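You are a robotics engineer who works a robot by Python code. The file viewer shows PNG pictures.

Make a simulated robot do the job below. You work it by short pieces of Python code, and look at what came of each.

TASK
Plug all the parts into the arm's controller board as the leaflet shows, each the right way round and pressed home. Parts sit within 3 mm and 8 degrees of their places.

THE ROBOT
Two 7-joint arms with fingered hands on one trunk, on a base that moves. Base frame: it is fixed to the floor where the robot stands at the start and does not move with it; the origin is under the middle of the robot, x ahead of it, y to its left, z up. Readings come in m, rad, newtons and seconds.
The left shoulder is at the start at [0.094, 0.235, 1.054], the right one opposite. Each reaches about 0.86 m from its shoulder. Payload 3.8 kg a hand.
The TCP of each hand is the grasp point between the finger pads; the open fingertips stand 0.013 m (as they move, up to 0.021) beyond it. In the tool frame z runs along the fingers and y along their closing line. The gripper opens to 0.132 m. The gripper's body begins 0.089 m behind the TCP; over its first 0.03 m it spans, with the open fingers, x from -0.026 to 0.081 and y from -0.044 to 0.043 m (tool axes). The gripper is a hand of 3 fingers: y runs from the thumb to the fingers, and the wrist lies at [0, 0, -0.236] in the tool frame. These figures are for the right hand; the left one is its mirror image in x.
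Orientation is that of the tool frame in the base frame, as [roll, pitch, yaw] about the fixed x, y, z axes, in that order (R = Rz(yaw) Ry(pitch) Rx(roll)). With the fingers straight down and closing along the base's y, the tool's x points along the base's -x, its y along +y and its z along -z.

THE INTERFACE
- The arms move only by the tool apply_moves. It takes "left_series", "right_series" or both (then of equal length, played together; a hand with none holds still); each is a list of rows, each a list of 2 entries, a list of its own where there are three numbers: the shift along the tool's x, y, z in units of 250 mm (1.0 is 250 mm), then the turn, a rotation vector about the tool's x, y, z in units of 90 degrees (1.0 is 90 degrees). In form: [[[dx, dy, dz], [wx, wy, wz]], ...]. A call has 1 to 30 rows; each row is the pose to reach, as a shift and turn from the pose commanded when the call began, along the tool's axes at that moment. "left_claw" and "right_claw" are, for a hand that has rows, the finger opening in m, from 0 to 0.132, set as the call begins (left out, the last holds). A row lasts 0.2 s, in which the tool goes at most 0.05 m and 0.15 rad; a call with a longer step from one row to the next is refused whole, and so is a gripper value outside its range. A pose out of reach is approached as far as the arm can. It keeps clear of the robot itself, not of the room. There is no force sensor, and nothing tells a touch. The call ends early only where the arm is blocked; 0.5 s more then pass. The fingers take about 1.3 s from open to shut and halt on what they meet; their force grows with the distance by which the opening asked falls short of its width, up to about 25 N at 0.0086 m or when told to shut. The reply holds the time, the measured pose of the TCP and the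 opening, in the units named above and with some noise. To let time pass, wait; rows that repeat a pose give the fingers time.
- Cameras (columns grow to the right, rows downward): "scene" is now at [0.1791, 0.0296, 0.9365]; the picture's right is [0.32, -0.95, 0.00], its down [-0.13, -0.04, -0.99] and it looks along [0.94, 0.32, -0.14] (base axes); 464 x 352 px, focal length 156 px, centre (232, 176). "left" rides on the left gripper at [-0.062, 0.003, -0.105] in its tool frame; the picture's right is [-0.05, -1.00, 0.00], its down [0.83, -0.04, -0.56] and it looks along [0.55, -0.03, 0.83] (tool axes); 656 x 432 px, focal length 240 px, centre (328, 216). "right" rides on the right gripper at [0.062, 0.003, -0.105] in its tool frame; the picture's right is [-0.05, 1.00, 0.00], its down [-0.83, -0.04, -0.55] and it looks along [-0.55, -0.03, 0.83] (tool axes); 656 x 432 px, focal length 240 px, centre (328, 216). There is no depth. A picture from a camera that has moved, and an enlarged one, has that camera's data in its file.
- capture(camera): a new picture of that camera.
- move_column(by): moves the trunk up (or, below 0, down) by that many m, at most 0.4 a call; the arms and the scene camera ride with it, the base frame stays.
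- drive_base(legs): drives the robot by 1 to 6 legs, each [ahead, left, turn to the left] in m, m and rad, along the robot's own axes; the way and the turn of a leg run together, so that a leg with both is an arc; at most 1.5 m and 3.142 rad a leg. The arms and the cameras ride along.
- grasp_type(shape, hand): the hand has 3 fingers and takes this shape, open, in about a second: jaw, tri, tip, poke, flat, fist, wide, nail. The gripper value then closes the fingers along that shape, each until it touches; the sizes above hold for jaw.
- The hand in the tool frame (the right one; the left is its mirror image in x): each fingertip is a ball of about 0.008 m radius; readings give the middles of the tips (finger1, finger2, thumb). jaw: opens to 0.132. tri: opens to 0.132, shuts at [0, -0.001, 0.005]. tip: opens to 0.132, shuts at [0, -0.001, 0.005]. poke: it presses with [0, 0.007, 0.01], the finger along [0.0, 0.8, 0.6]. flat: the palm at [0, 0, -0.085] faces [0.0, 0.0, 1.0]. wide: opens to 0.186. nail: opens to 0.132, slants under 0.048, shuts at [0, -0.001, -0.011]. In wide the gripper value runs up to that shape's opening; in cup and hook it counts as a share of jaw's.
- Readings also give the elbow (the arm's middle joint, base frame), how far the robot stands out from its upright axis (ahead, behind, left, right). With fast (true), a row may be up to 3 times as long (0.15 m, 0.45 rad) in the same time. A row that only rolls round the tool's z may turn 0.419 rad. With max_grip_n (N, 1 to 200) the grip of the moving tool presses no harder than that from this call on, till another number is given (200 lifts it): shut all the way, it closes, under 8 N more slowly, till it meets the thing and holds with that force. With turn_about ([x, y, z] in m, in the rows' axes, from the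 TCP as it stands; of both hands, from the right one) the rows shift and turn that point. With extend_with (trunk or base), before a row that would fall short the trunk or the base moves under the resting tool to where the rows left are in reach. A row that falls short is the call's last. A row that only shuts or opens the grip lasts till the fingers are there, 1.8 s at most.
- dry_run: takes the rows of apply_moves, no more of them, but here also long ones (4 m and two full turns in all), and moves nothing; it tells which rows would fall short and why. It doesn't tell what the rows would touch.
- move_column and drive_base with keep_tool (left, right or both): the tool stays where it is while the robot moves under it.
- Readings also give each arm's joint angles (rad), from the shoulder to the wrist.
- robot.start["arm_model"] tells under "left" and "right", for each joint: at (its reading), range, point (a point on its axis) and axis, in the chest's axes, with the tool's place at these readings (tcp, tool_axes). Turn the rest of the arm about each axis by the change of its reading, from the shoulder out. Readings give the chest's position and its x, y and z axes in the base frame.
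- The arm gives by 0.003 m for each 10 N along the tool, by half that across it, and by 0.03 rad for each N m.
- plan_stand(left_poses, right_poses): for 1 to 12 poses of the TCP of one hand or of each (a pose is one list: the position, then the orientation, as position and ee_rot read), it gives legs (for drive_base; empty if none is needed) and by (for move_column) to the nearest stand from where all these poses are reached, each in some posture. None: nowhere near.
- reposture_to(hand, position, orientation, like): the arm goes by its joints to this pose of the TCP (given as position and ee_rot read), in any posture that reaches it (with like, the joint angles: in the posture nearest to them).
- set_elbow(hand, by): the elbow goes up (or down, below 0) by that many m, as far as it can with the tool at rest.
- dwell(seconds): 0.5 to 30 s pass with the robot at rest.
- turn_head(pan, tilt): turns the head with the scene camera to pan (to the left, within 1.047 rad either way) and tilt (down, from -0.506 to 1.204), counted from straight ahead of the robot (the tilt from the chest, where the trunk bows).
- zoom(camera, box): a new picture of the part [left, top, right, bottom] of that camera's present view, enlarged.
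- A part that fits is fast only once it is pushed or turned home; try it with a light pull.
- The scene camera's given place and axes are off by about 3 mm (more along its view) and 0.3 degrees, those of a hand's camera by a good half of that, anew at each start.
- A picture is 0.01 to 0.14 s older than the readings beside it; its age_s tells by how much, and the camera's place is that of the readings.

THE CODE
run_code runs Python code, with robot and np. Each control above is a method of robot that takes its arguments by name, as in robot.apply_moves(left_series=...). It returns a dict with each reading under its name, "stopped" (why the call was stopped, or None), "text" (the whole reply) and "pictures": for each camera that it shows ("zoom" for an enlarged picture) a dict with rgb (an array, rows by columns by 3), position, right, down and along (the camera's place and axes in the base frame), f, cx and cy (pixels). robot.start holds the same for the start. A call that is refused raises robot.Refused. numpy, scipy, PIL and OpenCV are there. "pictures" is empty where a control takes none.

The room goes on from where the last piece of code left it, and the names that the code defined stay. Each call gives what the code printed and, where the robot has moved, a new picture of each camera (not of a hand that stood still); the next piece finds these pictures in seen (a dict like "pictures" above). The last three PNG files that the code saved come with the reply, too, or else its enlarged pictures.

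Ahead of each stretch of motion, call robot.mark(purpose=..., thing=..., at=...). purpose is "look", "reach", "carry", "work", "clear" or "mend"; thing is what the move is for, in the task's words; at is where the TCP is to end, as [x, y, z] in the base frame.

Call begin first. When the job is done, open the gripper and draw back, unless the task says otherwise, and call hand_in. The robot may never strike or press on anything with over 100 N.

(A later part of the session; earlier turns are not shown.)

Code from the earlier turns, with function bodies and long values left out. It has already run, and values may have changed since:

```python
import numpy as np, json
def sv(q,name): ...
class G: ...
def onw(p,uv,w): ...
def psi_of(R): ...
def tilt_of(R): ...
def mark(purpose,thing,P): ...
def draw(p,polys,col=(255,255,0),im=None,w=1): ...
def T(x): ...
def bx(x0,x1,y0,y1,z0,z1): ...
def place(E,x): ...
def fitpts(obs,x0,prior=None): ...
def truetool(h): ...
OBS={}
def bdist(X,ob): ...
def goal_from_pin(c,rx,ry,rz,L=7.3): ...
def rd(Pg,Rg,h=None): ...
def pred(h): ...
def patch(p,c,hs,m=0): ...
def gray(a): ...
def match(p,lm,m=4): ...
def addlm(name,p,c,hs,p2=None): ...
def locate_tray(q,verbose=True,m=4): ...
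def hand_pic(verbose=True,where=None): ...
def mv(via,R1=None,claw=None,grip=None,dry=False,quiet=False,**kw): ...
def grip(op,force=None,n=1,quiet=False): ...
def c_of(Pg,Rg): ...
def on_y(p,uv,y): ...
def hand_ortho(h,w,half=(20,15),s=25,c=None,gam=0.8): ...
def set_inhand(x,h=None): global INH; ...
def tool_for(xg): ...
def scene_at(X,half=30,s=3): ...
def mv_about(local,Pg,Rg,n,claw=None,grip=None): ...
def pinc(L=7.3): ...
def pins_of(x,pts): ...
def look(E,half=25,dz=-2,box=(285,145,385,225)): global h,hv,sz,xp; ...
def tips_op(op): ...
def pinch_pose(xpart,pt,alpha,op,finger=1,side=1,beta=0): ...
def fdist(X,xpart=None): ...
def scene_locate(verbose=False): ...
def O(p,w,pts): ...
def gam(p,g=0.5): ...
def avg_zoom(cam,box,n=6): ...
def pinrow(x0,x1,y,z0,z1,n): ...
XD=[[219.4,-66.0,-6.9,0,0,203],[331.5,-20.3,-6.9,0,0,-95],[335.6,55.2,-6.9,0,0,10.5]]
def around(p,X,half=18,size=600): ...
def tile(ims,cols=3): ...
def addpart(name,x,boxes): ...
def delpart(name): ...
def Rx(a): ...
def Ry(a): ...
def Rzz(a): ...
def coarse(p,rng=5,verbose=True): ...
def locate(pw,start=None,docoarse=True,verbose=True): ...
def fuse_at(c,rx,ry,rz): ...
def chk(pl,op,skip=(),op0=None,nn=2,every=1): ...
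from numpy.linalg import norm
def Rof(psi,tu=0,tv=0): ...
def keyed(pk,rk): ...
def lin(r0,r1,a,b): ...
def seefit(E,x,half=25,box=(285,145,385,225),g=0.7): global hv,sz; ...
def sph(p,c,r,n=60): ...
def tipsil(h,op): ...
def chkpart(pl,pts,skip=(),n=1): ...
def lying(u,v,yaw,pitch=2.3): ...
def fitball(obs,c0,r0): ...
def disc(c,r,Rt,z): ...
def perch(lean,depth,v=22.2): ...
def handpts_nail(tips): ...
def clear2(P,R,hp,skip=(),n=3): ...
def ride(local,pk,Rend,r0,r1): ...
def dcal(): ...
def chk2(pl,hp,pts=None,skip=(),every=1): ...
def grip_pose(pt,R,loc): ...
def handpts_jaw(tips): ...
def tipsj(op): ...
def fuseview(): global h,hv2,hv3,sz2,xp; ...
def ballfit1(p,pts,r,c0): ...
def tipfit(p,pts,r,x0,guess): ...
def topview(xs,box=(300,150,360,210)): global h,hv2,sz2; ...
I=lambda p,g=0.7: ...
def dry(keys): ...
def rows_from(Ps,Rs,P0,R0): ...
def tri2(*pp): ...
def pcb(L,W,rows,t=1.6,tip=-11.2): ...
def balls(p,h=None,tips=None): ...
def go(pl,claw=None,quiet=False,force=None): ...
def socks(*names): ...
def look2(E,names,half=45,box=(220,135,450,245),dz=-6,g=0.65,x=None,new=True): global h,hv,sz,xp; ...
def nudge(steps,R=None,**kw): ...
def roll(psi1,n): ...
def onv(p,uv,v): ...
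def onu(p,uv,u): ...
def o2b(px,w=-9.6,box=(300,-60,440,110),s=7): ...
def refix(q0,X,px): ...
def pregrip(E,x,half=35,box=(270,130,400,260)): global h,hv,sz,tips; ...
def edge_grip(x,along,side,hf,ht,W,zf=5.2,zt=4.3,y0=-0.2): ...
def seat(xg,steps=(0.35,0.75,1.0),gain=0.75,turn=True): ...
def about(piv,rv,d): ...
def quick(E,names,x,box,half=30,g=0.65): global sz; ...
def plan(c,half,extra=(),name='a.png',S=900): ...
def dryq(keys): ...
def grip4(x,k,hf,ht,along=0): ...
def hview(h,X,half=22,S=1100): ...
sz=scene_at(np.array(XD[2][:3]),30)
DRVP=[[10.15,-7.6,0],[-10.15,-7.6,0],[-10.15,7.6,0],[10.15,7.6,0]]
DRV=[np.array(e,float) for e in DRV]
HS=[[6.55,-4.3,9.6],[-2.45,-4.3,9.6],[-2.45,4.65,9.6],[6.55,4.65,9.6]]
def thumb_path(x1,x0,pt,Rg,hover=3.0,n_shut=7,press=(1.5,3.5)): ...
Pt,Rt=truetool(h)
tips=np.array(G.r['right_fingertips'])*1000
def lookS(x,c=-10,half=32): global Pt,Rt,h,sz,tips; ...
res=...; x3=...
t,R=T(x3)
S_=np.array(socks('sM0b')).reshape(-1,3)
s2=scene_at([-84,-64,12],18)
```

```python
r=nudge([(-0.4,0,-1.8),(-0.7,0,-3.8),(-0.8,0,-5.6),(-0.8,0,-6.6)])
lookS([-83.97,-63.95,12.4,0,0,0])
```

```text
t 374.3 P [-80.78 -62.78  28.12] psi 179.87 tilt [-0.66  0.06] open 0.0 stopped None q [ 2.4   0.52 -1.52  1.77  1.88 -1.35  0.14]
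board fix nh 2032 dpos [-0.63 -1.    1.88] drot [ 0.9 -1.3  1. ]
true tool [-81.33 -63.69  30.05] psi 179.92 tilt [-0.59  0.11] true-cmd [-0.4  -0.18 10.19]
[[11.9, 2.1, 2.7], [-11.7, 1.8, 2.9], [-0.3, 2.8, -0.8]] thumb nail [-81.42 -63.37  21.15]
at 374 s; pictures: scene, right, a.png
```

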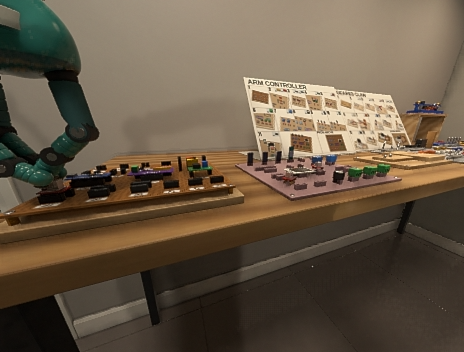

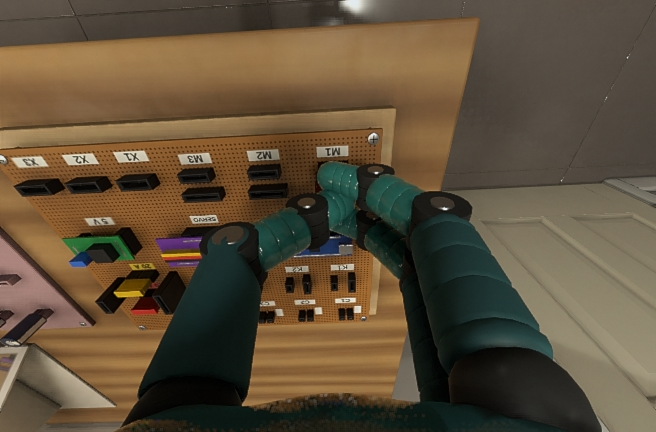

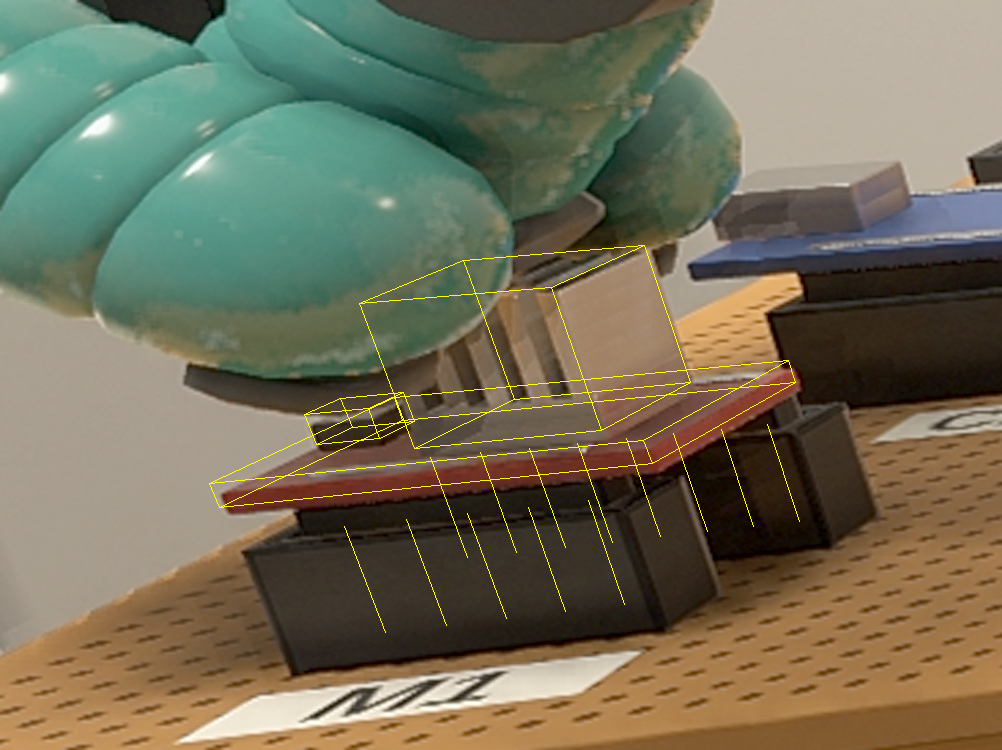

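```python
addpart('M1',[-84,-64,12.1,0,0,0],[(-10.15,10.15,-7.6,7.6,-1.6,0),(-2.5,6.6,-4.5,4.5,0,9.6)])
def leave(thing,d=(6,0,36),rot=None):
    P0,R0=G.cmd;d=np.array(d,float);mark('clear',thing,P0+d)
    a=(psi_of(R0),*tilt_of(R0));rot=a if rot is None else rot
    return go(keyed([(1,P0+[0,0,10]),(2,P0+d*[0.15,0.15,0]+[0,0,(10+d[2])/2]),(3,P0+d)],[(1,*a),(3,*rot)]))
r=leave('red driver',(8,0,38))
(Pg,Rg),W=grip4(XD[0],0,-0.7,-0.2);ps=psi_of(Rg)
offT=np.array([0.2,-0.8,1.4]);Ph=Pg-offT+[0,0,24]
mark('reach','red driver',Pg)
pl=keyed([(2,(-35,-64,66)),(6,(130,-65,64)),(9,Ph+[-5,0,17]),(12,Ph)],lin(0,11,(180,0,0),(ps,*tilt_of(Rg))))
print(pl[0].round(0).tolist());print(robot.dry_run(right_series=rows_from(*pl))['text'][:100])
r=go(pl,claw=26.5)
h=hand_pic()
hv=hview(h,XD[0][:3],36,1300)
def obsE(*names):
    E=[]
    for n in names:
        c,hh,yaw=OBS[n];E+=place(bx(-hh[0],hh[0],-hh[1],hh[1],-hh[2],hh[2]),[*c,0,0,yaw])
    return E
draw(hv,obsE('redholder','hD0b','hD0a'),col=(0,255,255),im=draw(gam(hv,0.7),place(DRV,XD[0]))).save('a.png')
scene_locate();sz=scene_at([-84,-64,12],30);draw(gam(sz,0.7),place(DRV,[-84,-64,12.1,0,0,0])).save('b.png')
```

```text
rows 3 max step 15.6 mm 0.000 rad
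t 375.2 P [-70.74 -64.49  60.52] psi 179.86 tilt [-0.38 -0.11] open 0.0 stopped None q [ 2.43  0.57 -1.48  1.78  1.93 -1.41  0.13]
rows 12 max step 46.8 mm 0.040 rad
[[-60.0, -64.0, 62.0], [-35.0, -64.0, 66.0], [-1.0, -64.0, 66.0], [43.0, -65.0, 65.0], [90.0, -65.0, 65.0], [130.0, -65.0, 64.0], [166.0, -65.0, 58.0], [199.0, -65.0, 47.0], [215.0, -65.0, 37.0], [218.0, -65.0, 29.0], [219.0, -65.0, 23.0], [220.0, -65.0, 20.0]]
every row is in reach
right fingertips at the last pose, as now bent (base frame): [[0.561, 0.217, 0
t 378.0 P [218.87 -64.05  20.52] psi 202.96 tilt [-0.64 -0.64] open 25.3 stopped None q [ 2.15  1.5  -1.5   2.34  1.8  -1.4  -0.68]
tray fix 11 adj [ 1.66 -1.29  0.59  1.96 -0.4   2.11] res {'hSL': 0.26} rms 0.08
true tool [220.46 -65.18  21.21] psi 203.08 tilt [-0.61 -0.53] true-cmd [ 0.56 -0.27  1.22]
at 378 s; pictures: scene, right, a.png, b.png
```

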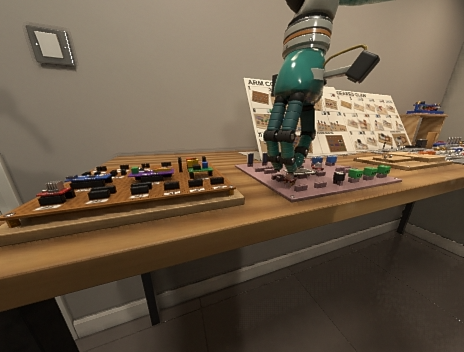

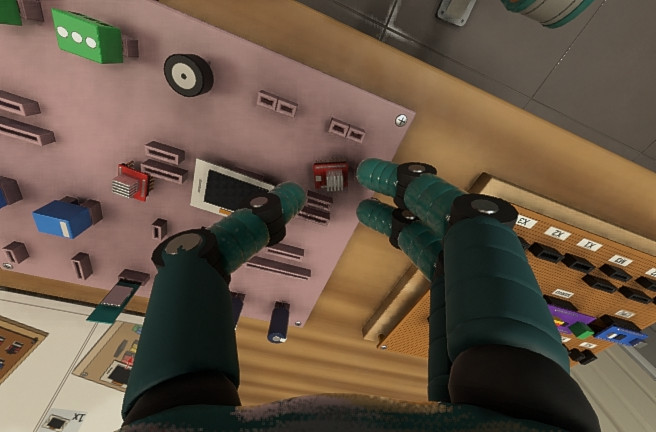

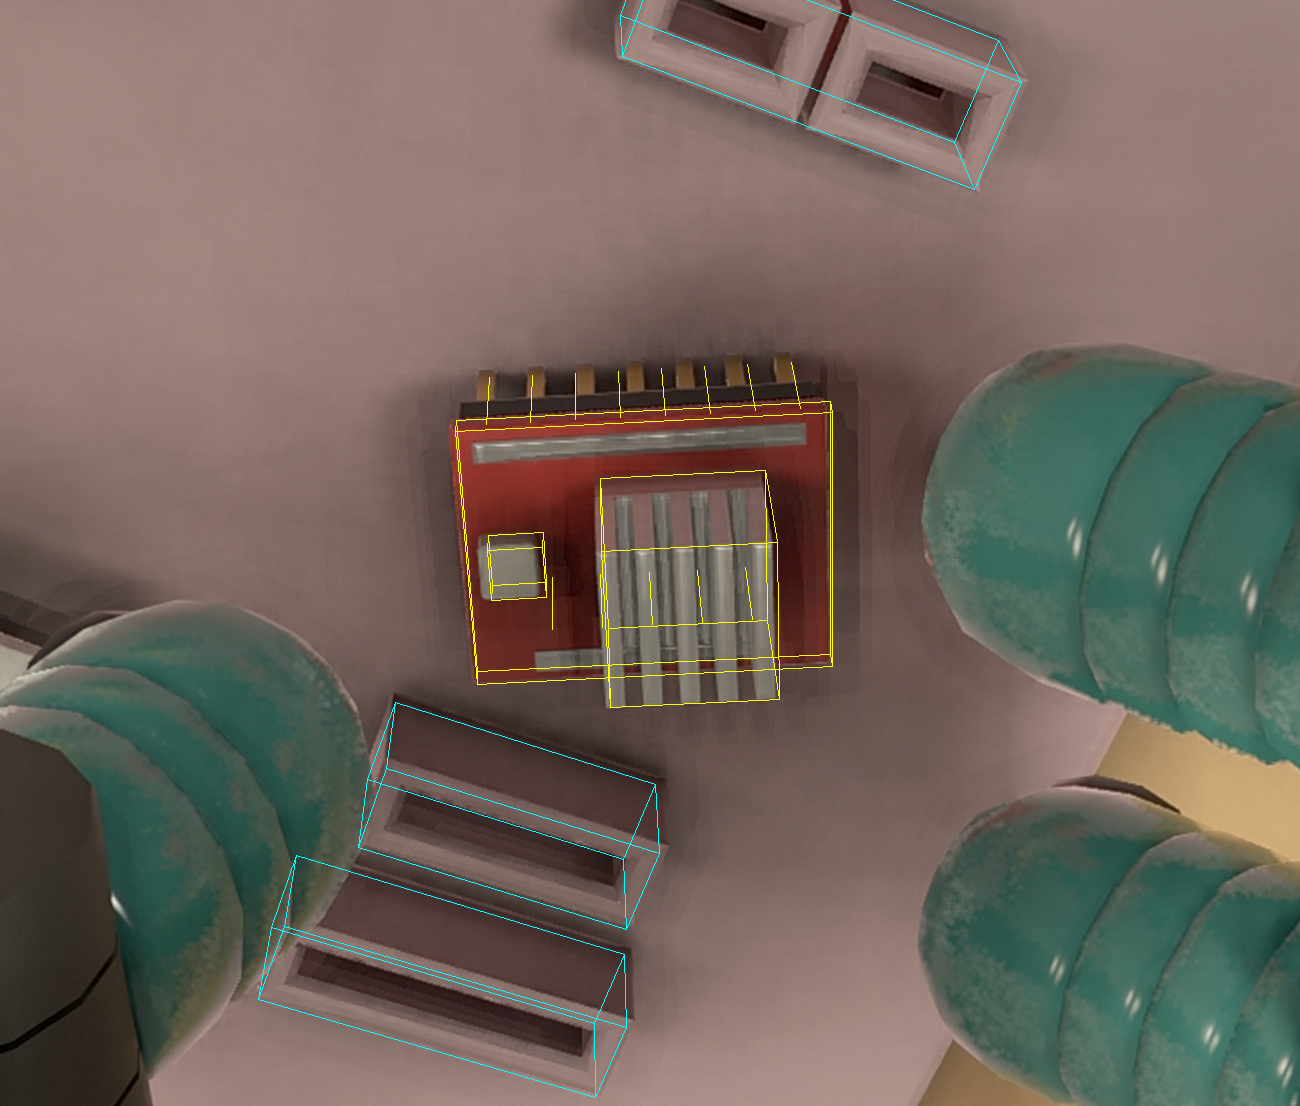

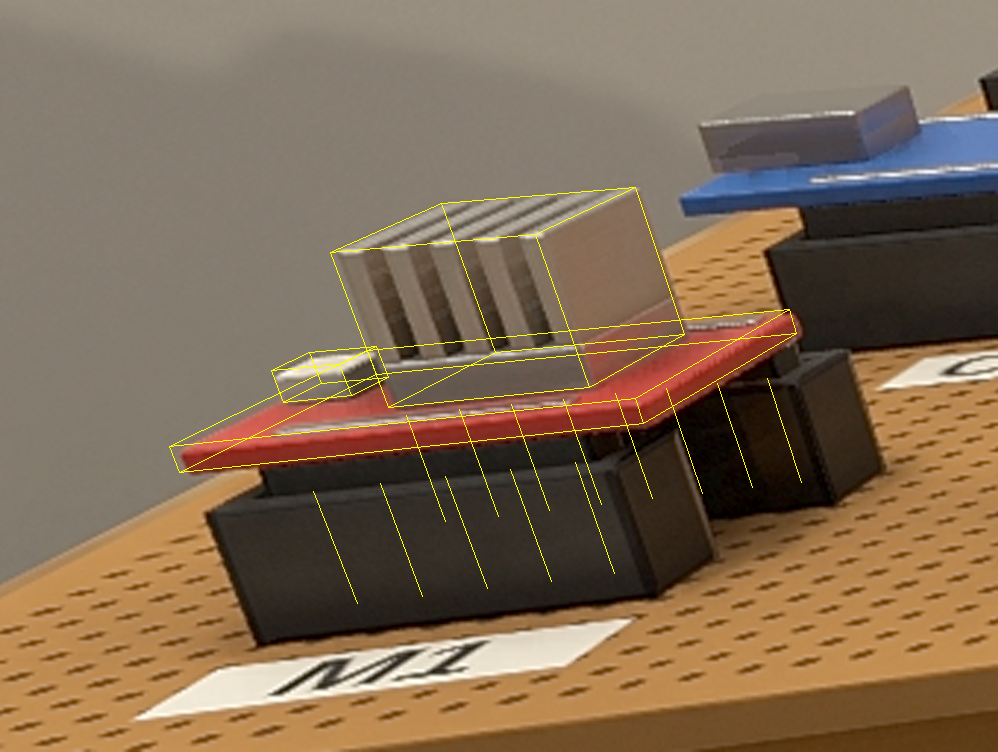

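```python
xd,res=fitpts([(hv,DRVP,[(831,666),(476,683),(451,433),(829,413)])],XD[0],prior=[5,5,0.02,0.02,0.02,10]);print(xd.round(2),np.round(res,2))
print(onw(hv,(977,189),-9.6),onw(hv,(1023,82),-9.6))
for dyaw in (0,-2,-4):
    for al in (0,0.5,1.0):
        xx=xd+[0,0,0,0,0,dyaw];(Pg,Rg),W=grip4(xx,0,-0.7,-0.2);Pg=Pg-Rg[:,0]*al
        print(dyaw,al,[(op,clear2(Pg,Rg,handpts_jaw(tipsj(op)),skip=('drv0.0','tray','drv0.1'),n=2)) for op in (25.3,20,15)])
```

```text
[219.58 -65.97  -6.9    0.    -0.   203.22] [-0.01  0.01 -0.06  0.11  0.06 -0.04  0.01 -0.07  0.01  0.   -0.    0.   -0.    0.  ]
[[210.1094 -89.9709  -9.6   ]] [[210.1824 -95.7627  -9.6   ]]
0 0 [(25.3, [(-0.5, 'redholder', 'f1'), (1.2, 'disp.0', 'thd')]), (20, [(-0.7, 'redholder', 'f1'), (2.7, 'disp.0', 'thd')]), (15, [(0.0, 'redholder', 'f1'), (4.1, 'disp.0', 'thd')])]
0 0.5 [(25.3, [(-0.1, 'redholder', 'f1'), (0.9, 'disp.0', 'thd')]), (20, [(-0.2, 'redholder', 'f1'), (2.4, 'disp.0', 'thd')]), (15, [(0.5, 'redholder', 'f1'), (3.9, 'disp.0', 'thd')])]
0 1.0 [(25.3, [(0.4, 'redholder', 'f1'), (0.5, 'disp.0', 'thd')]), (20, [(0.3, 'redholder', 'f1'), (2.1, 'disp.0', 'thd')]), (15, [(0.9, 'redholder', 'f1'), (3.6, 'disp.0', 'thd')])]
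-2 0 [(25.3, [(0.2, 'redholder', 'f1'), (1.8, 'disp.0', 'thd')]), (20, [(-0.2, 'redholder', 'f1'), (3.2, 'disp.0', 'thd')]), (15, [(0.3, 'redholder', 'f1'), (4.6, 'disp.0', 'thd')])]
-2 0.5 [(25.3, [(0.7, 'redholder', 'f1'), (1.5, 'disp.0', 'thd')]), (20, [(0.3, 'redholder', 'f1'), (2.9, 'disp.0', 'thd')]), (15, [(0.8, 'redholder', 'f1'), (4.3, 'disp.0', 'thd')])]
-2 1.0 [(25.3, [(1.1, 'disp.0', 'thd'), (1.1, 'redholder', 'f1')]), (20, [(0.8, 'redholder', 'f1'), (2.6, 'disp.0', 'thd')]), (15, [(1.2, 'redholder', 'f1'), (4.0, 'disp.0', 'thd')])]
-4 0 [(25.3, [(1.0, 'redholder', 'f1'), (2.5, 'disp.0', 'thd')]), (20, [(0.4, 'redholder', 'f1'), (3.8, 'disp.0', 'thd')]), (15, [(0.7, 'redholder', 'f1'), (5.0, 'disp.0', 'thd')])]
-4 0.5 [(25.3, [(1.4, 'redholder', 'f1'), (2.1, 'disp.0', 'thd')]), (20, [(0.9, 'redholder', 'f1'), (3.4, 'disp.0', 'thd')]), (15, [(1.1, 'redholder', 'f1'), (4.7, 'disp.0', 'thd')])]
-4 1.0 [(25.3, [(1.7, 'disp.0', 'thd'), (1.9, 'redholder', 'f1')]), (20, [(1.4, 'redholder', 'f1'), (3.1, 'disp.0', 'thd')]), (15, [(1.6, 'redholder', 'f1'), (4.4, 'disp.0', 'thd')])]
at 378 s; pictures: none, as the robot has not moved
```

```python
t,R=T(xd)
for dyaw in (0,-2,-3,-4):
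    for al in (-0.5,0,0.3,0.6):
        xx=xd+[0,0,0,0,0,dyaw];(Pg,Rg),W=grip4(xx,0,-0.7,-0.2);Pg=Pg-Rg[:,0]*al
        C=(np.array([[10.15,7.6,0],[10.15,-7.6,0]])@R.T+t-Pg)@Rg
        yc=[c[1]+np.sqrt(6.4**2-(11.7-abs(c[0]))**2) for c in C]
        print(dyaw,al,C[:,:2].round(2).tolist(),np.round(yc,2),min(clear2(Pg,Rg,handpts_jaw(tipsj(op)),skip=('drv0.0','tray','drv0.1'),n=1)[0][0] for op in (25.3,22,20,18,15)))
```

```text
0 -0.5 [[7.1, 10.85], [-8.1, 10.85]] [15.3  16.15] -1.2
0 0 [[7.6, 10.85], [-7.6, 10.85]] [15.77 15.77] -0.7
0 0.3 [[7.9, 10.85], [-7.3, 10.85]] [16.  15.5] -0.5
0 0.6 [[8.2, 10.85], [-7.0, 10.85]] [16.21 15.2 ] -0.2
-2 -0.5 [[7.45, 10.58], [-7.74, 11.11]] [15.37 16.14] -0.6
-2 0 [[7.95, 10.58], [-7.24, 11.11]] [15.77 15.7 ] -0.2
-2 0.3 [[8.25, 10.58], [-6.94, 11.11]] [15.97 15.39] 0.1
-2 0.6 [[8.55, 10.58], [-6.64, 11.11]] [16.15 15.03] 0.4
-3 -0.5 [[7.62, 10.44], [-7.56, 11.24]] [15.37 16.12] -0.3
-3 0 [[8.12, 10.44], [-7.06, 11.24]] [15.75 15.64] 0.1
-3 0.3 [[8.42, 10.44], [-6.76, 11.24]] [15.94 15.31] 0.4
-3 0.6 [[8.72, 10.44], [-6.46, 11.24]] [16.11 14.91] 0.7
-4 -0.5 [[7.79, 10.3], [-7.37, 11.36]] [15.37 16.08] -0.1
-4 0 [[8.29, 10.3], [-6.87, 11.36]] [15.72 15.56] 0.4
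-4 0.3 [[8.59, 10.3], [-6.57, 11.36]] [15.89 15.19] 0.7
-4 0.6 [[8.89, 10.3], [-6.27, 11.36]] [16.05 14.75] 1.0
at 378 s; pictures: none, as the robot has not moved
```

```python
(Pg,Rg),W=grip4(xd+[0,0,0,0,0,-3.5],0,-0.9,-0.4);Pg=Pg-Rg[:,0]*0.1
Pc,Rc=c_of(Pg,Rg);d=Pc-G.cmd[0]+[0.6,0,7];print(Pg,d)
r=nudge([d*[1,1,0.35],d*[1,1,0.75],d],R=Rc)
h=hand_pic();Pt,Rt=truetool(h);print('err in tool axes',((Pt-Pg)@Rg).round(2))
hv=hview(h,xd[:3],36,1300);draw(hv,obsE('redholder','hD0b','hD0a'),col=(0,255,255),im=draw(gam(hv,0.7),place(DRV,xd))).save('a.png')
```

```text
[220.2579 -65.6206  -2.8088] [  0.4007  -0.4425 -17.0165]
t 379.1 P [220.77 -65.04   3.42] psi 199.71 tilt [-0.96  0.02] open 25.3 stopped None q [ 2.12  1.5  -1.51  2.36  1.74 -1.36 -0.61]
tray fix 11 adj [-0.37 -0.83  0.47  2.23 -1.21  0.99] res {'hSL': 0.28} rms 0.09
true tool [220.46 -65.66   3.99] psi 199.76 tilt [-0.89  0.15] true-cmd [ 0.17 -0.31  1.01]
err in tool axes [ 0.1 -0.1 -6.8]
at 379 s; pictures: scene, right, a.png
```

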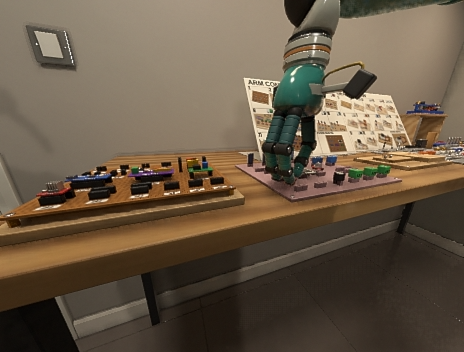

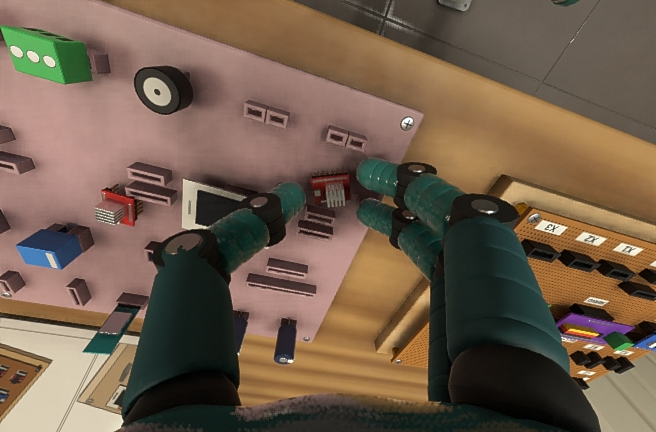

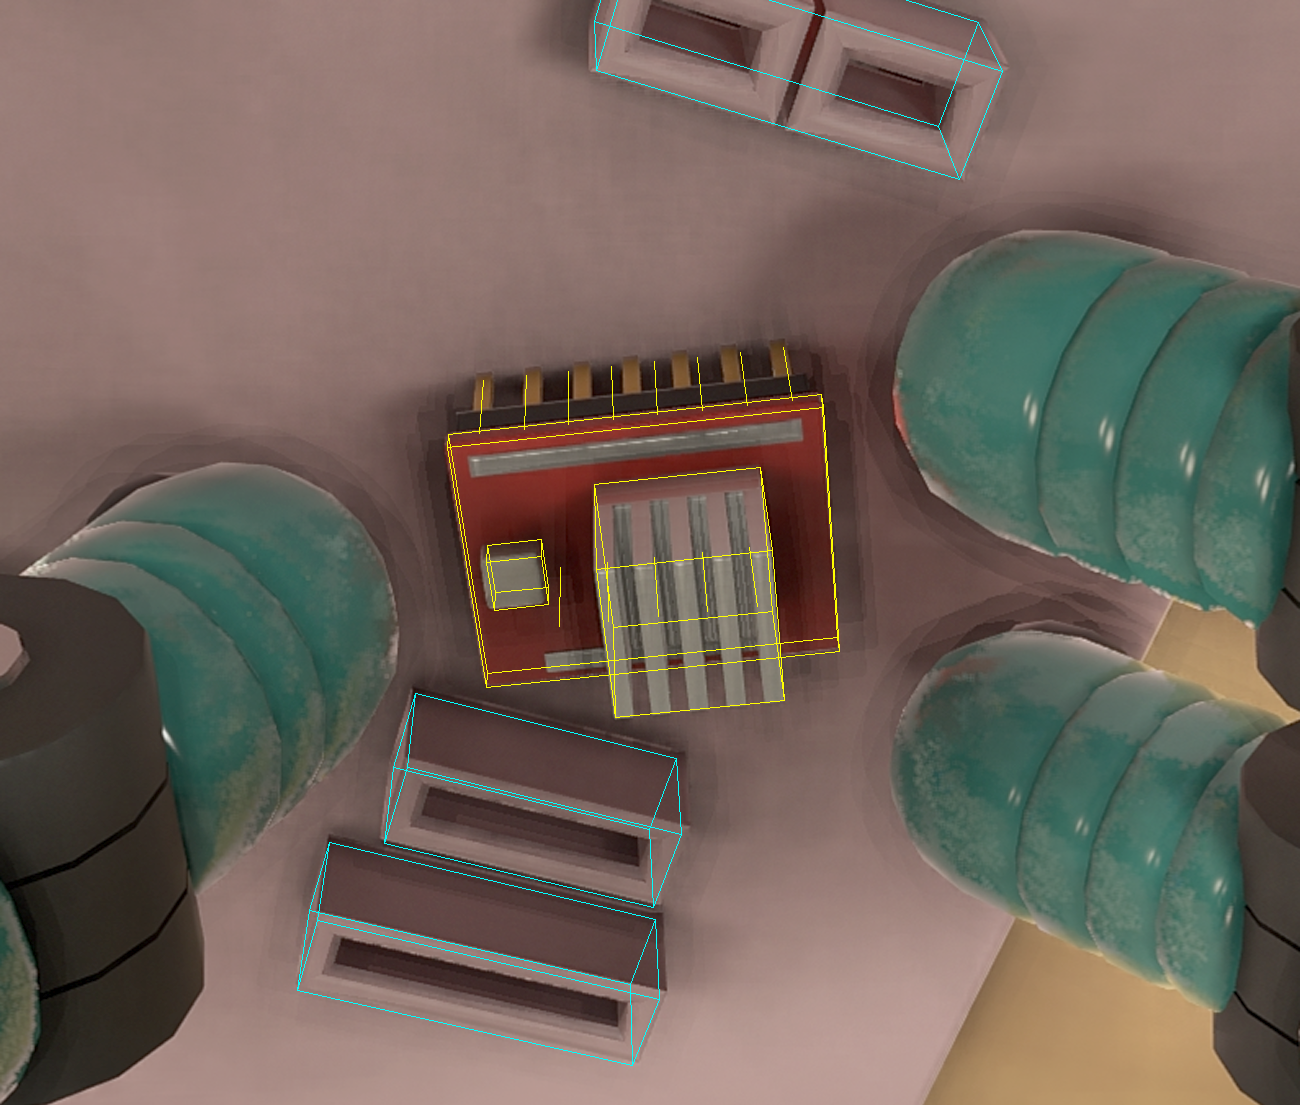

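```python
r=nudge([(0,0.05,-3.5),(0,0.1,-6.8)])
pregrip(DRV,xd,half=34,box=(260,125,410,255));print('err in tool axes',((truetool(h)[0]-Pg)@Rg).round(2))
```

```text
t 379.7 P [220.67 -65.05  -2.28] psi 199.71 tilt [-0.96  0.02] open 25.3 stopped None q [ 2.1   1.5  -1.52  2.36  1.72 -1.35 -0.61]
tray fix 10 adj [-0.06 -0.4  -0.01  1.62 -1.28  0.77] res {'hSL': 0.38} rms 0.11
true tool [220.7  -65.29  -2.22] psi 199.75 tilt [-0.88  0.11] true-cmd [ 0.4  -0.05  1.6 ]
open 25.3 [[12.2, 20.9, 4.8], [-11.1, 20.6, 5.2], [0.2, -22.3, 4.8]] 
tips in part frame [[20.37, 10.69, 0.08], [18.66, -12.55, -0.16], [-23.48, 1.33, -0.43]]
err in tool axes [-0.16 -0.52 -0.59]
at 380 s; pictures: scene, right, a.png, b.png
```

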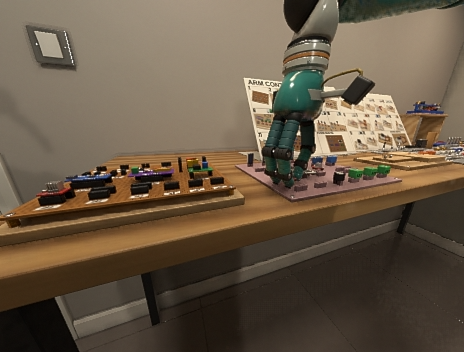

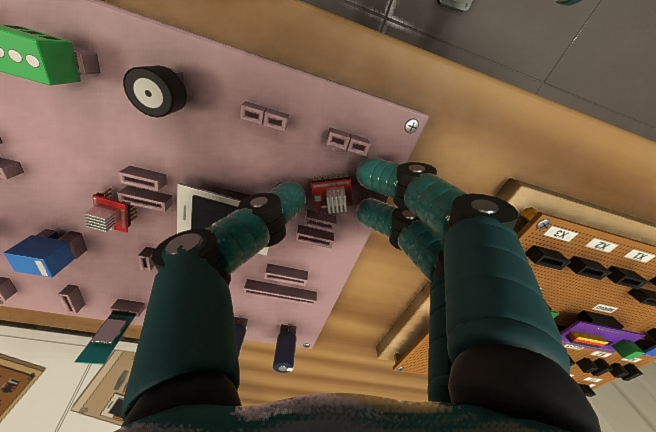

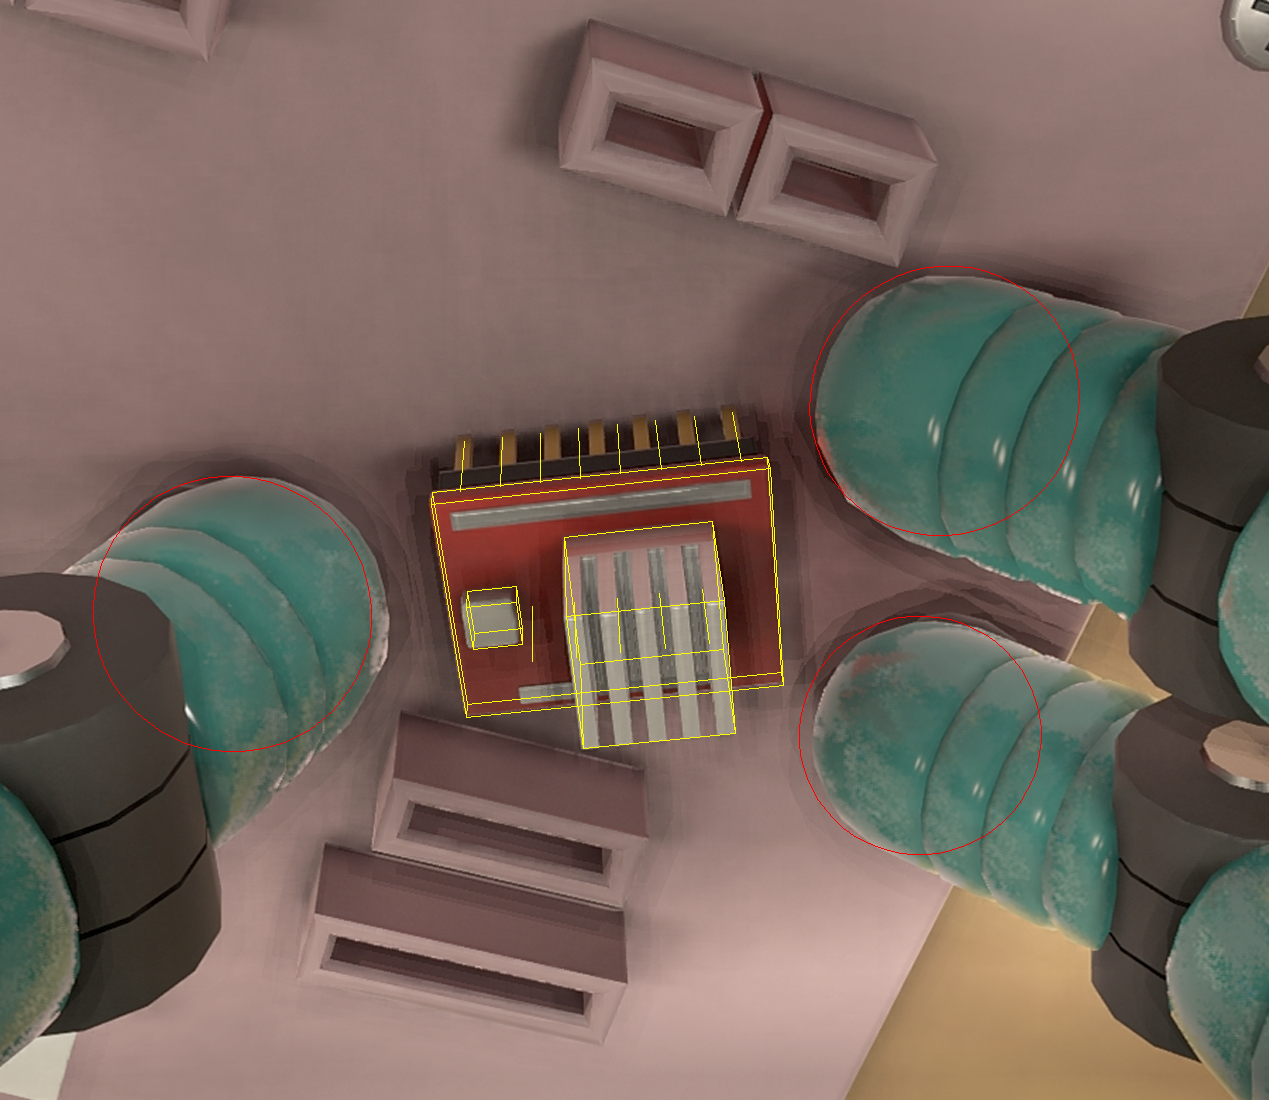

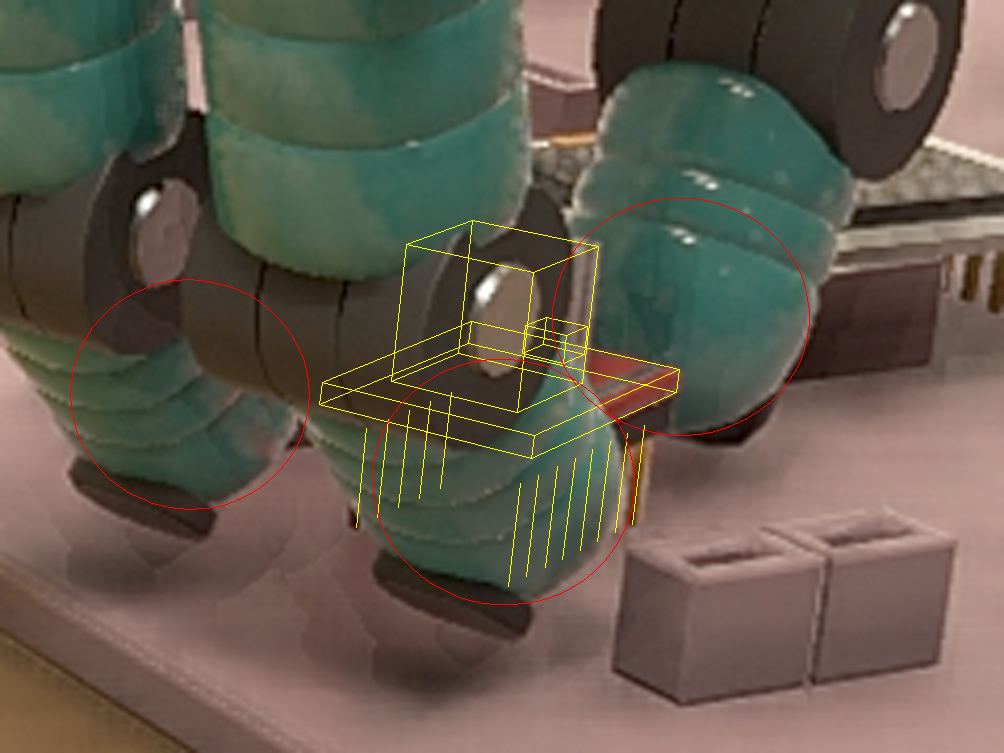

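```python
r=nudge([(-0.2,-0.1,-0.8)]*4,claw=7,force=6)
pregrip(DRV,xd,half=30,box=(275,140,390,245))
draw(gam(hv,0.7),place(DRV,xd)).save('a.png')
```

```text
t 381.5 P [220.71 -66.47  -2.88] psi 199.71 tilt [-0.96  0.02] open 13.5 stopped None q [ 2.1   1.5  -1.52  2.37  1.72 -1.35 -0.6 ]
tray fix 10 adj [-0.34  0.15 -0.84  2.38 -0.84  1.05] res {'hSL': 0.34} rms 0.11
true tool [220.4  -66.09  -3.6 ] psi 199.77 tilt [-0.91  0.16] true-cmd [ 0.3  -0.75  1.02]
open 13.5 [[11.8, 17.1, 5.6], [-11.6, 11.9, 4.5], [0.4, -15.7, 4.1]] 
tips in part frame [[17.15, 11.13, -2.16], [10.54, -11.9, -0.94], [-16.29, 1.74, -1.03]]
at 382 s; pictures: scene, right, b.png, a.png
```

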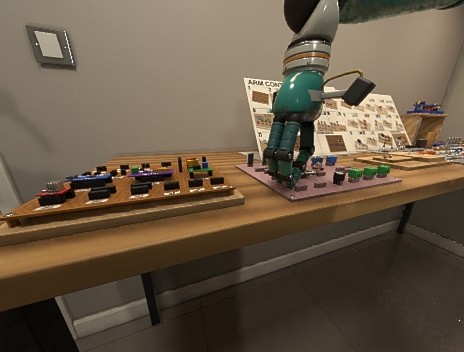

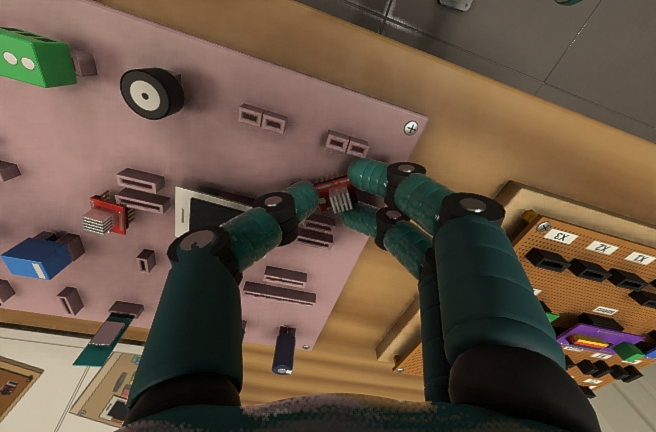

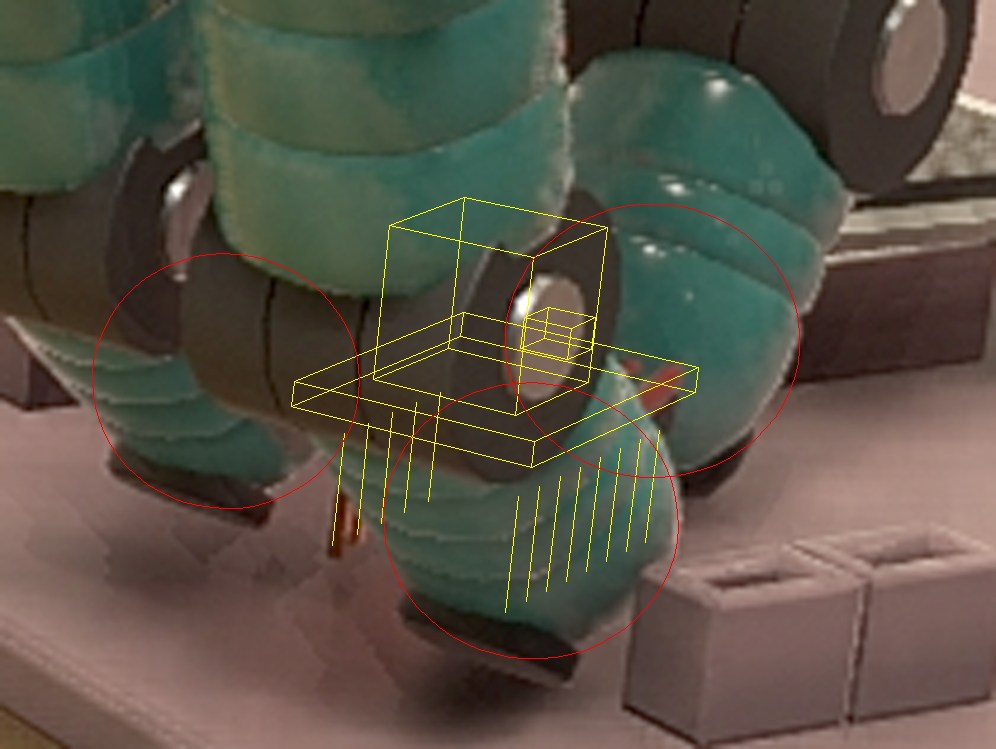

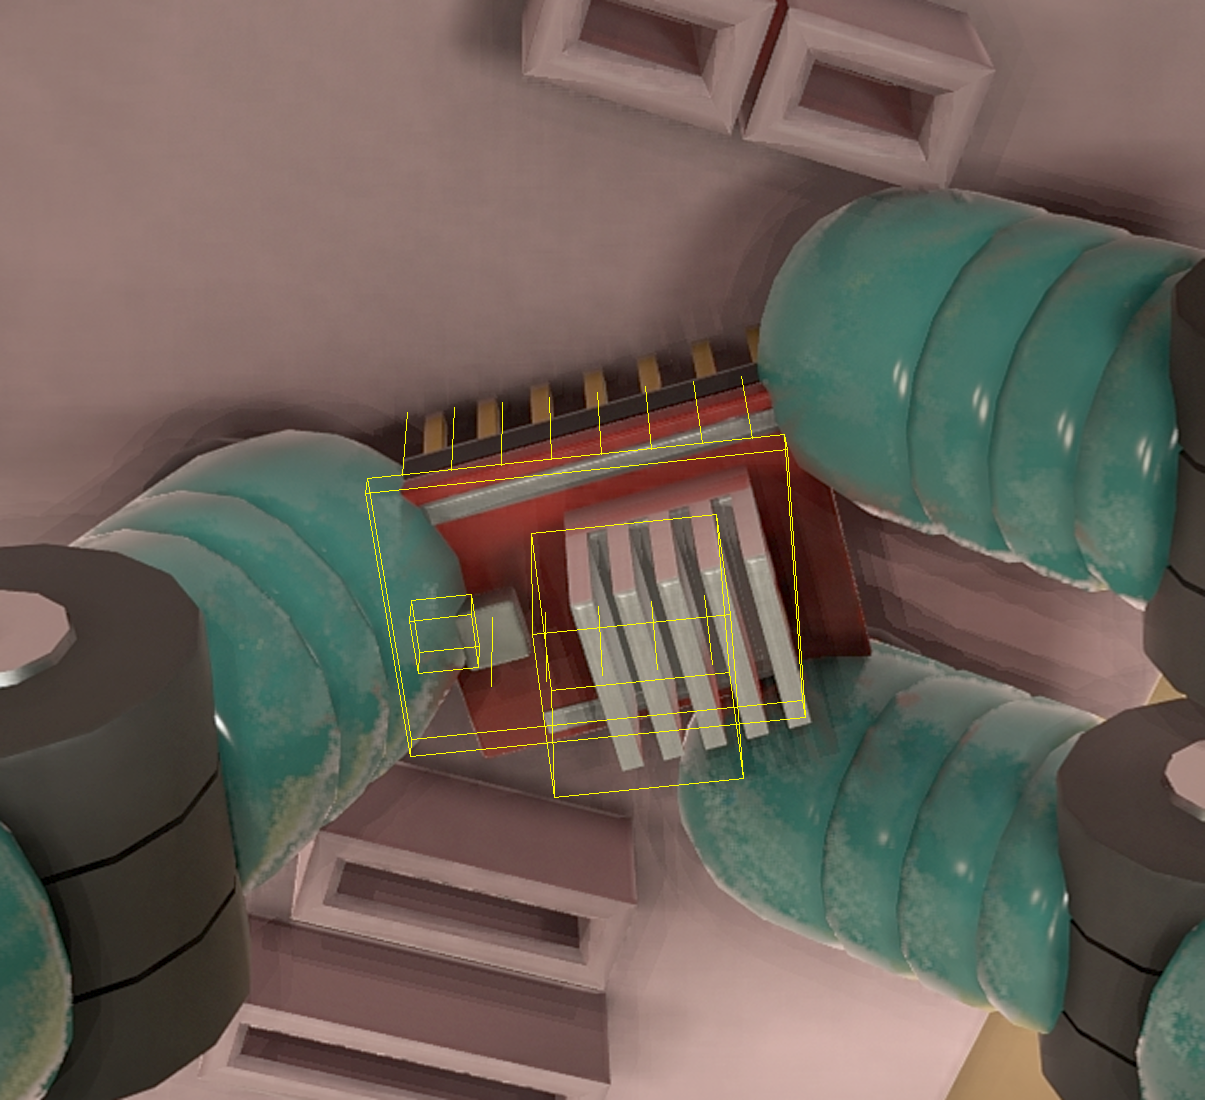

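```python
PIN7=[[x,6.7,-11.2] for x in np.arange(-3,4)*2.9]
xg,res=fitpts([(hv,HS+PIN7[:6]+[DRVP[1]],[(811,723),(622,770),(573,610),(766,558),(435,414),(488,399),(541,385),(595,372),(648,357),(702,342),(484,757)])],xd+[-2,0,0,0,0,12],prior=[9,9,0.4,9,9,20]);print(xg.round(2),np.round(res,2))
Pt,Rt=truetool(h);t,R=T(xg);C=(tips@Rt.T+Pt-t)@R;print(C.round(2))
for c in C:
    q=np.clip(c,[-10.15,-7.6,-1.6],[10.15,7.6,0]);print('contact',q.round(2),'dist %.2f'%norm(c-q),'normal',((q-c)/norm(c-q)).round(2))
draw(hv,balls(hv),col=(255,0,0),im=draw(gam(hv,0.7),place(DRV,xg))).save('a.png');draw(gam(sz,0.7),place(DRV,xg)).save('b.png')
print(clear2(Pt,Rt,handpts_jaw(tips),skip=('drv0.0','drv0.1'),n=4))
```

```text
[217.78 -67.94  -7.07  -1.21   1.08 212.35] [-0.08  0.02  0.03 -0.01 -0.01 -0.06  0.03  0.04 -0.09  0.01 -0.06  0.04 -0.02  0.02 -0.01 -0.06  0.07 -0.04  0.11 -0.02  0.03  0.08  0.   -0.03 -0.06 -0.02
  0.02 -0.02]
[[ 16.16   7.61  -1.53]
 [  5.96 -14.1   -0.96]
 [-18.36   3.63  -1.13]]
contact [10.15  7.6  -1.53] dist 6.01 normal [-1. -0.  0.]
contact [ 5.96 -7.6  -0.96] dist 6.50 normal [0. 1. 0.]
contact [-10.15   3.63  -1.13] dist 8.21 normal [1. 0. 0.]
[(-0.7, 'tray', 'f1n'), (-0.5, 'redholder', 'f1'), (5.1, 'disp.0', 'thd'), (6.4, 'hD0b', 'f2')]
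at 382 s; pictures: a.png, b.png
```

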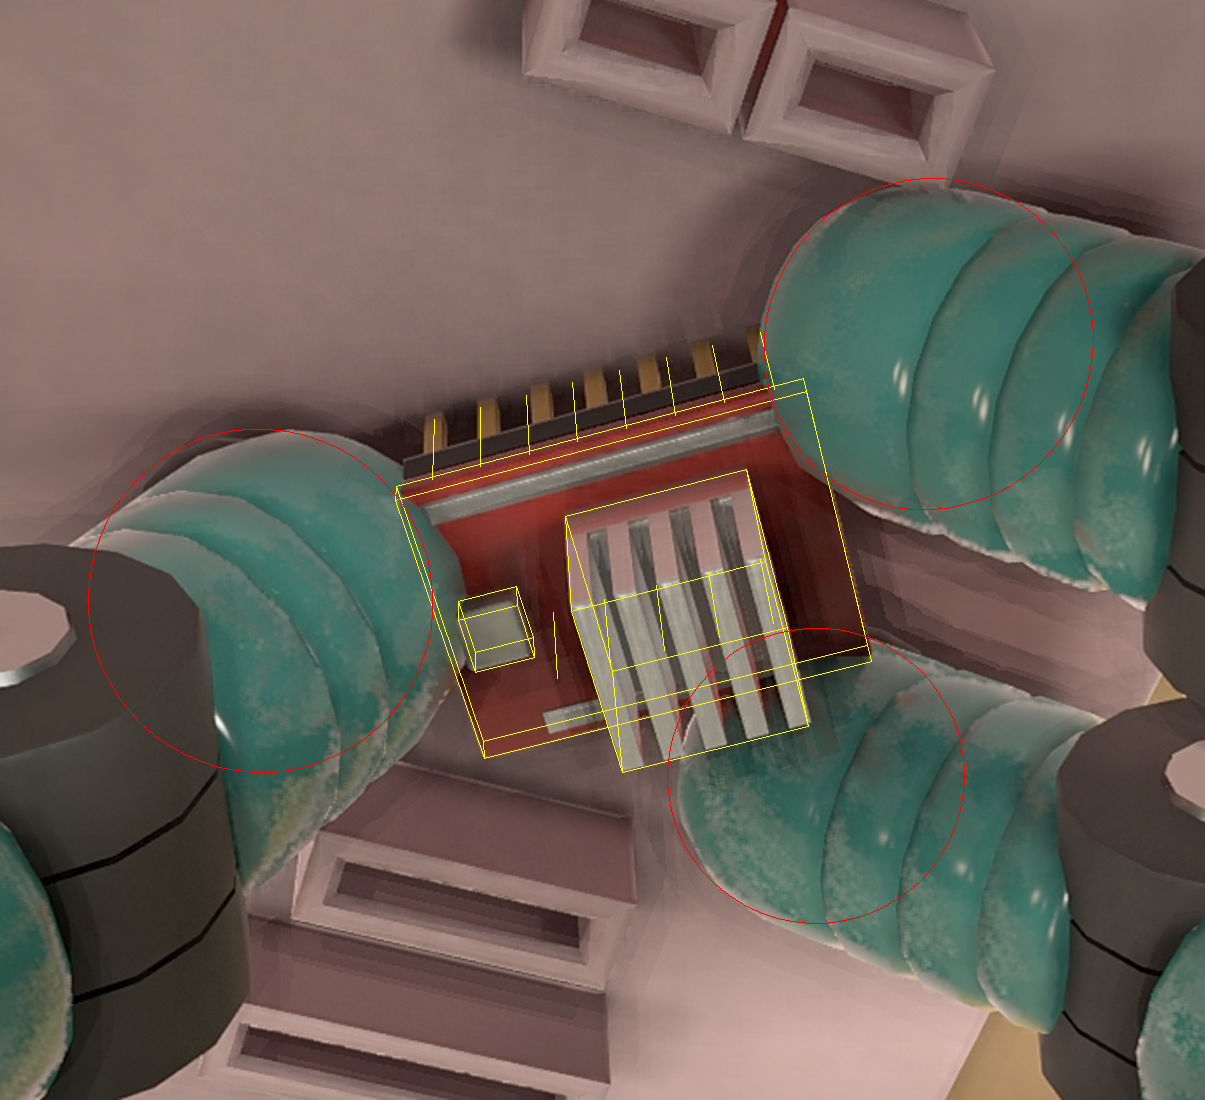

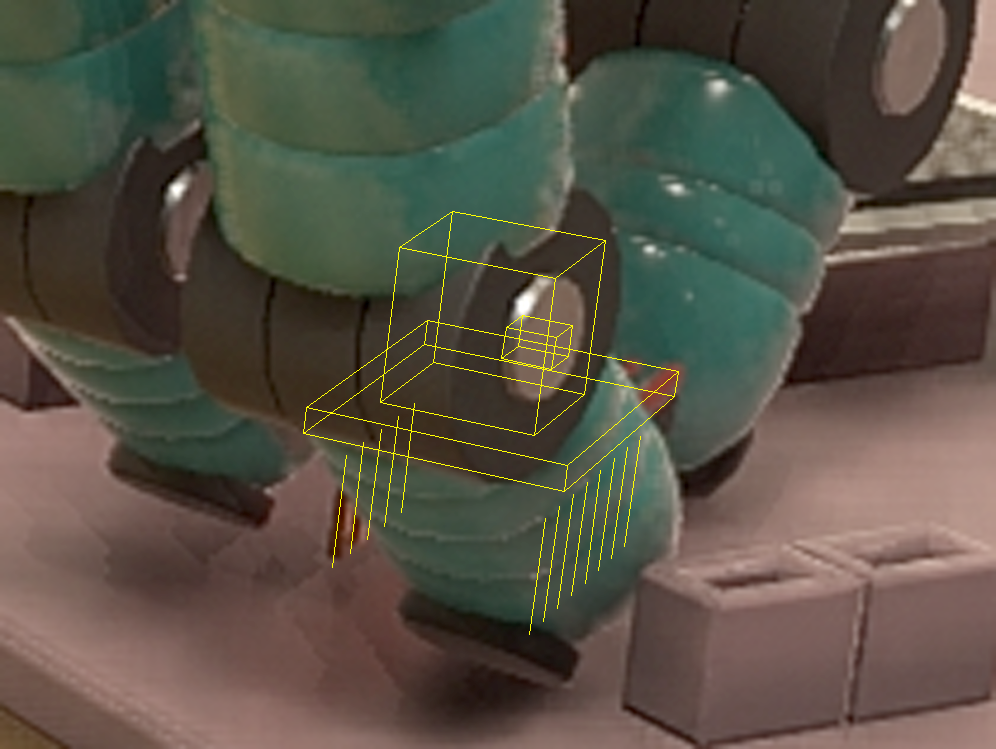

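```python
def bestclear(x,k,skip,hf=-0.9,ht=-0.3):
    (Pg,Rg),W=grip4(x,k,hf,ht)
    ops=(W+4,W-1,W-5) if W>16 else (W+5,W,W-3)
    return min(clear2(Pg,Rg,handpts_jaw(tipsj(op)),skip=skip,n=1)[0] for op in ops)
sk=('drv0.0','tray','drv0.1')
for dx in ((0,0,0),(0,2,0),(0,3,-5),(0,4,-10),(-2,3,-10),(0,3,-15),(-2,3,-20),(-3,3,-12),(-4,4,-8)):
    x=[217.78+dx[0],-67.94+dx[1],-6.9,0,0,212.35+dx[2]]
    print(dx,[(k,bestclear(x,k,sk)) for k in (0,90,180,270)])
print(OBS['tray'])
```

```text
(0, 0, 0) [(0, (-4.1, 'redholder', 'f1')), (90, (-5.6, 'redholder', 'f2')), (180, (-5.4, 'hD0b', 'f1')), (270, (-5.7, 'hD0b', 'f2'))]
(0, 2, 0) [(0, (-2.8, 'redholder', 'f1')), (90, (-4.4, 'redholder', 'f2')), (180, (-5.7, 'hD0b', 'f1')), (270, (-5.7, 'hD0b', 'f2'))]
(0, 3, -5) [(0, (-0.4, 'redholder', 'f1')), (90, (-4.8, 'hD0b', 'th')), (180, (-5.7, 'hD0b', 'f1')), (270, (-5.7, 'hD0b', 'f2'))]
(0, 4, -10) [(0, (0.6, 'disp.0', 'thd')), (90, (-5.9, 'hD0b', 'th')), (180, (-5.7, 'hD0b', 'f1')), (270, (-5.7, 'hD0b', 'f2'))]
(-2, 3, -10) [(0, (1.8, 'redholder', 'f1')), (90, (-4.7, 'hD0b', 'th')), (180, (-5.6, 'hD0b', 'f1')), (270, (-5.7, 'hD0b', 'f2'))]
(0, 3, -15) [(0, (2.4, 'redholder', 'f1')), (90, (-5.9, 'hD0b', 'th')), (180, (-4.3, 'hD0b', 'f1')), (270, (-5.7, 'hD0b', 'f2'))]
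(-2, 3, -20) [(0, (4.6, 'redholder', 'f1')), (90, (-5.9, 'hD0b', 'th')), (180, (-3.7, 'hD0b', 'f1')), (270, (-5.7, 'hD0b', 'f2'))]
(-3, 3, -12) [(0, (2.8, 'redholder', 'f1')), (90, (-4.5, 'hD0b', 'th')), (180, (-5.6, 'hD0b', 'f1')), (270, (-5.7, 'hD0b', 'f2'))]
(-4, 4, -8) [(0, (1.4, 'hD0b', 'th')), (90, (-3.1, 'redholder', 'f2n')), (180, (-5.7, 'hD0b', 'f1')), (270, (-5.7, 'hD0b', 'f2'))]
(array([315.  ,  -2.6 , -21.55]), array([130.  , 111.  ,   3.45]), 0)
at 382 s; pictures: none, as the robot has not moved
```

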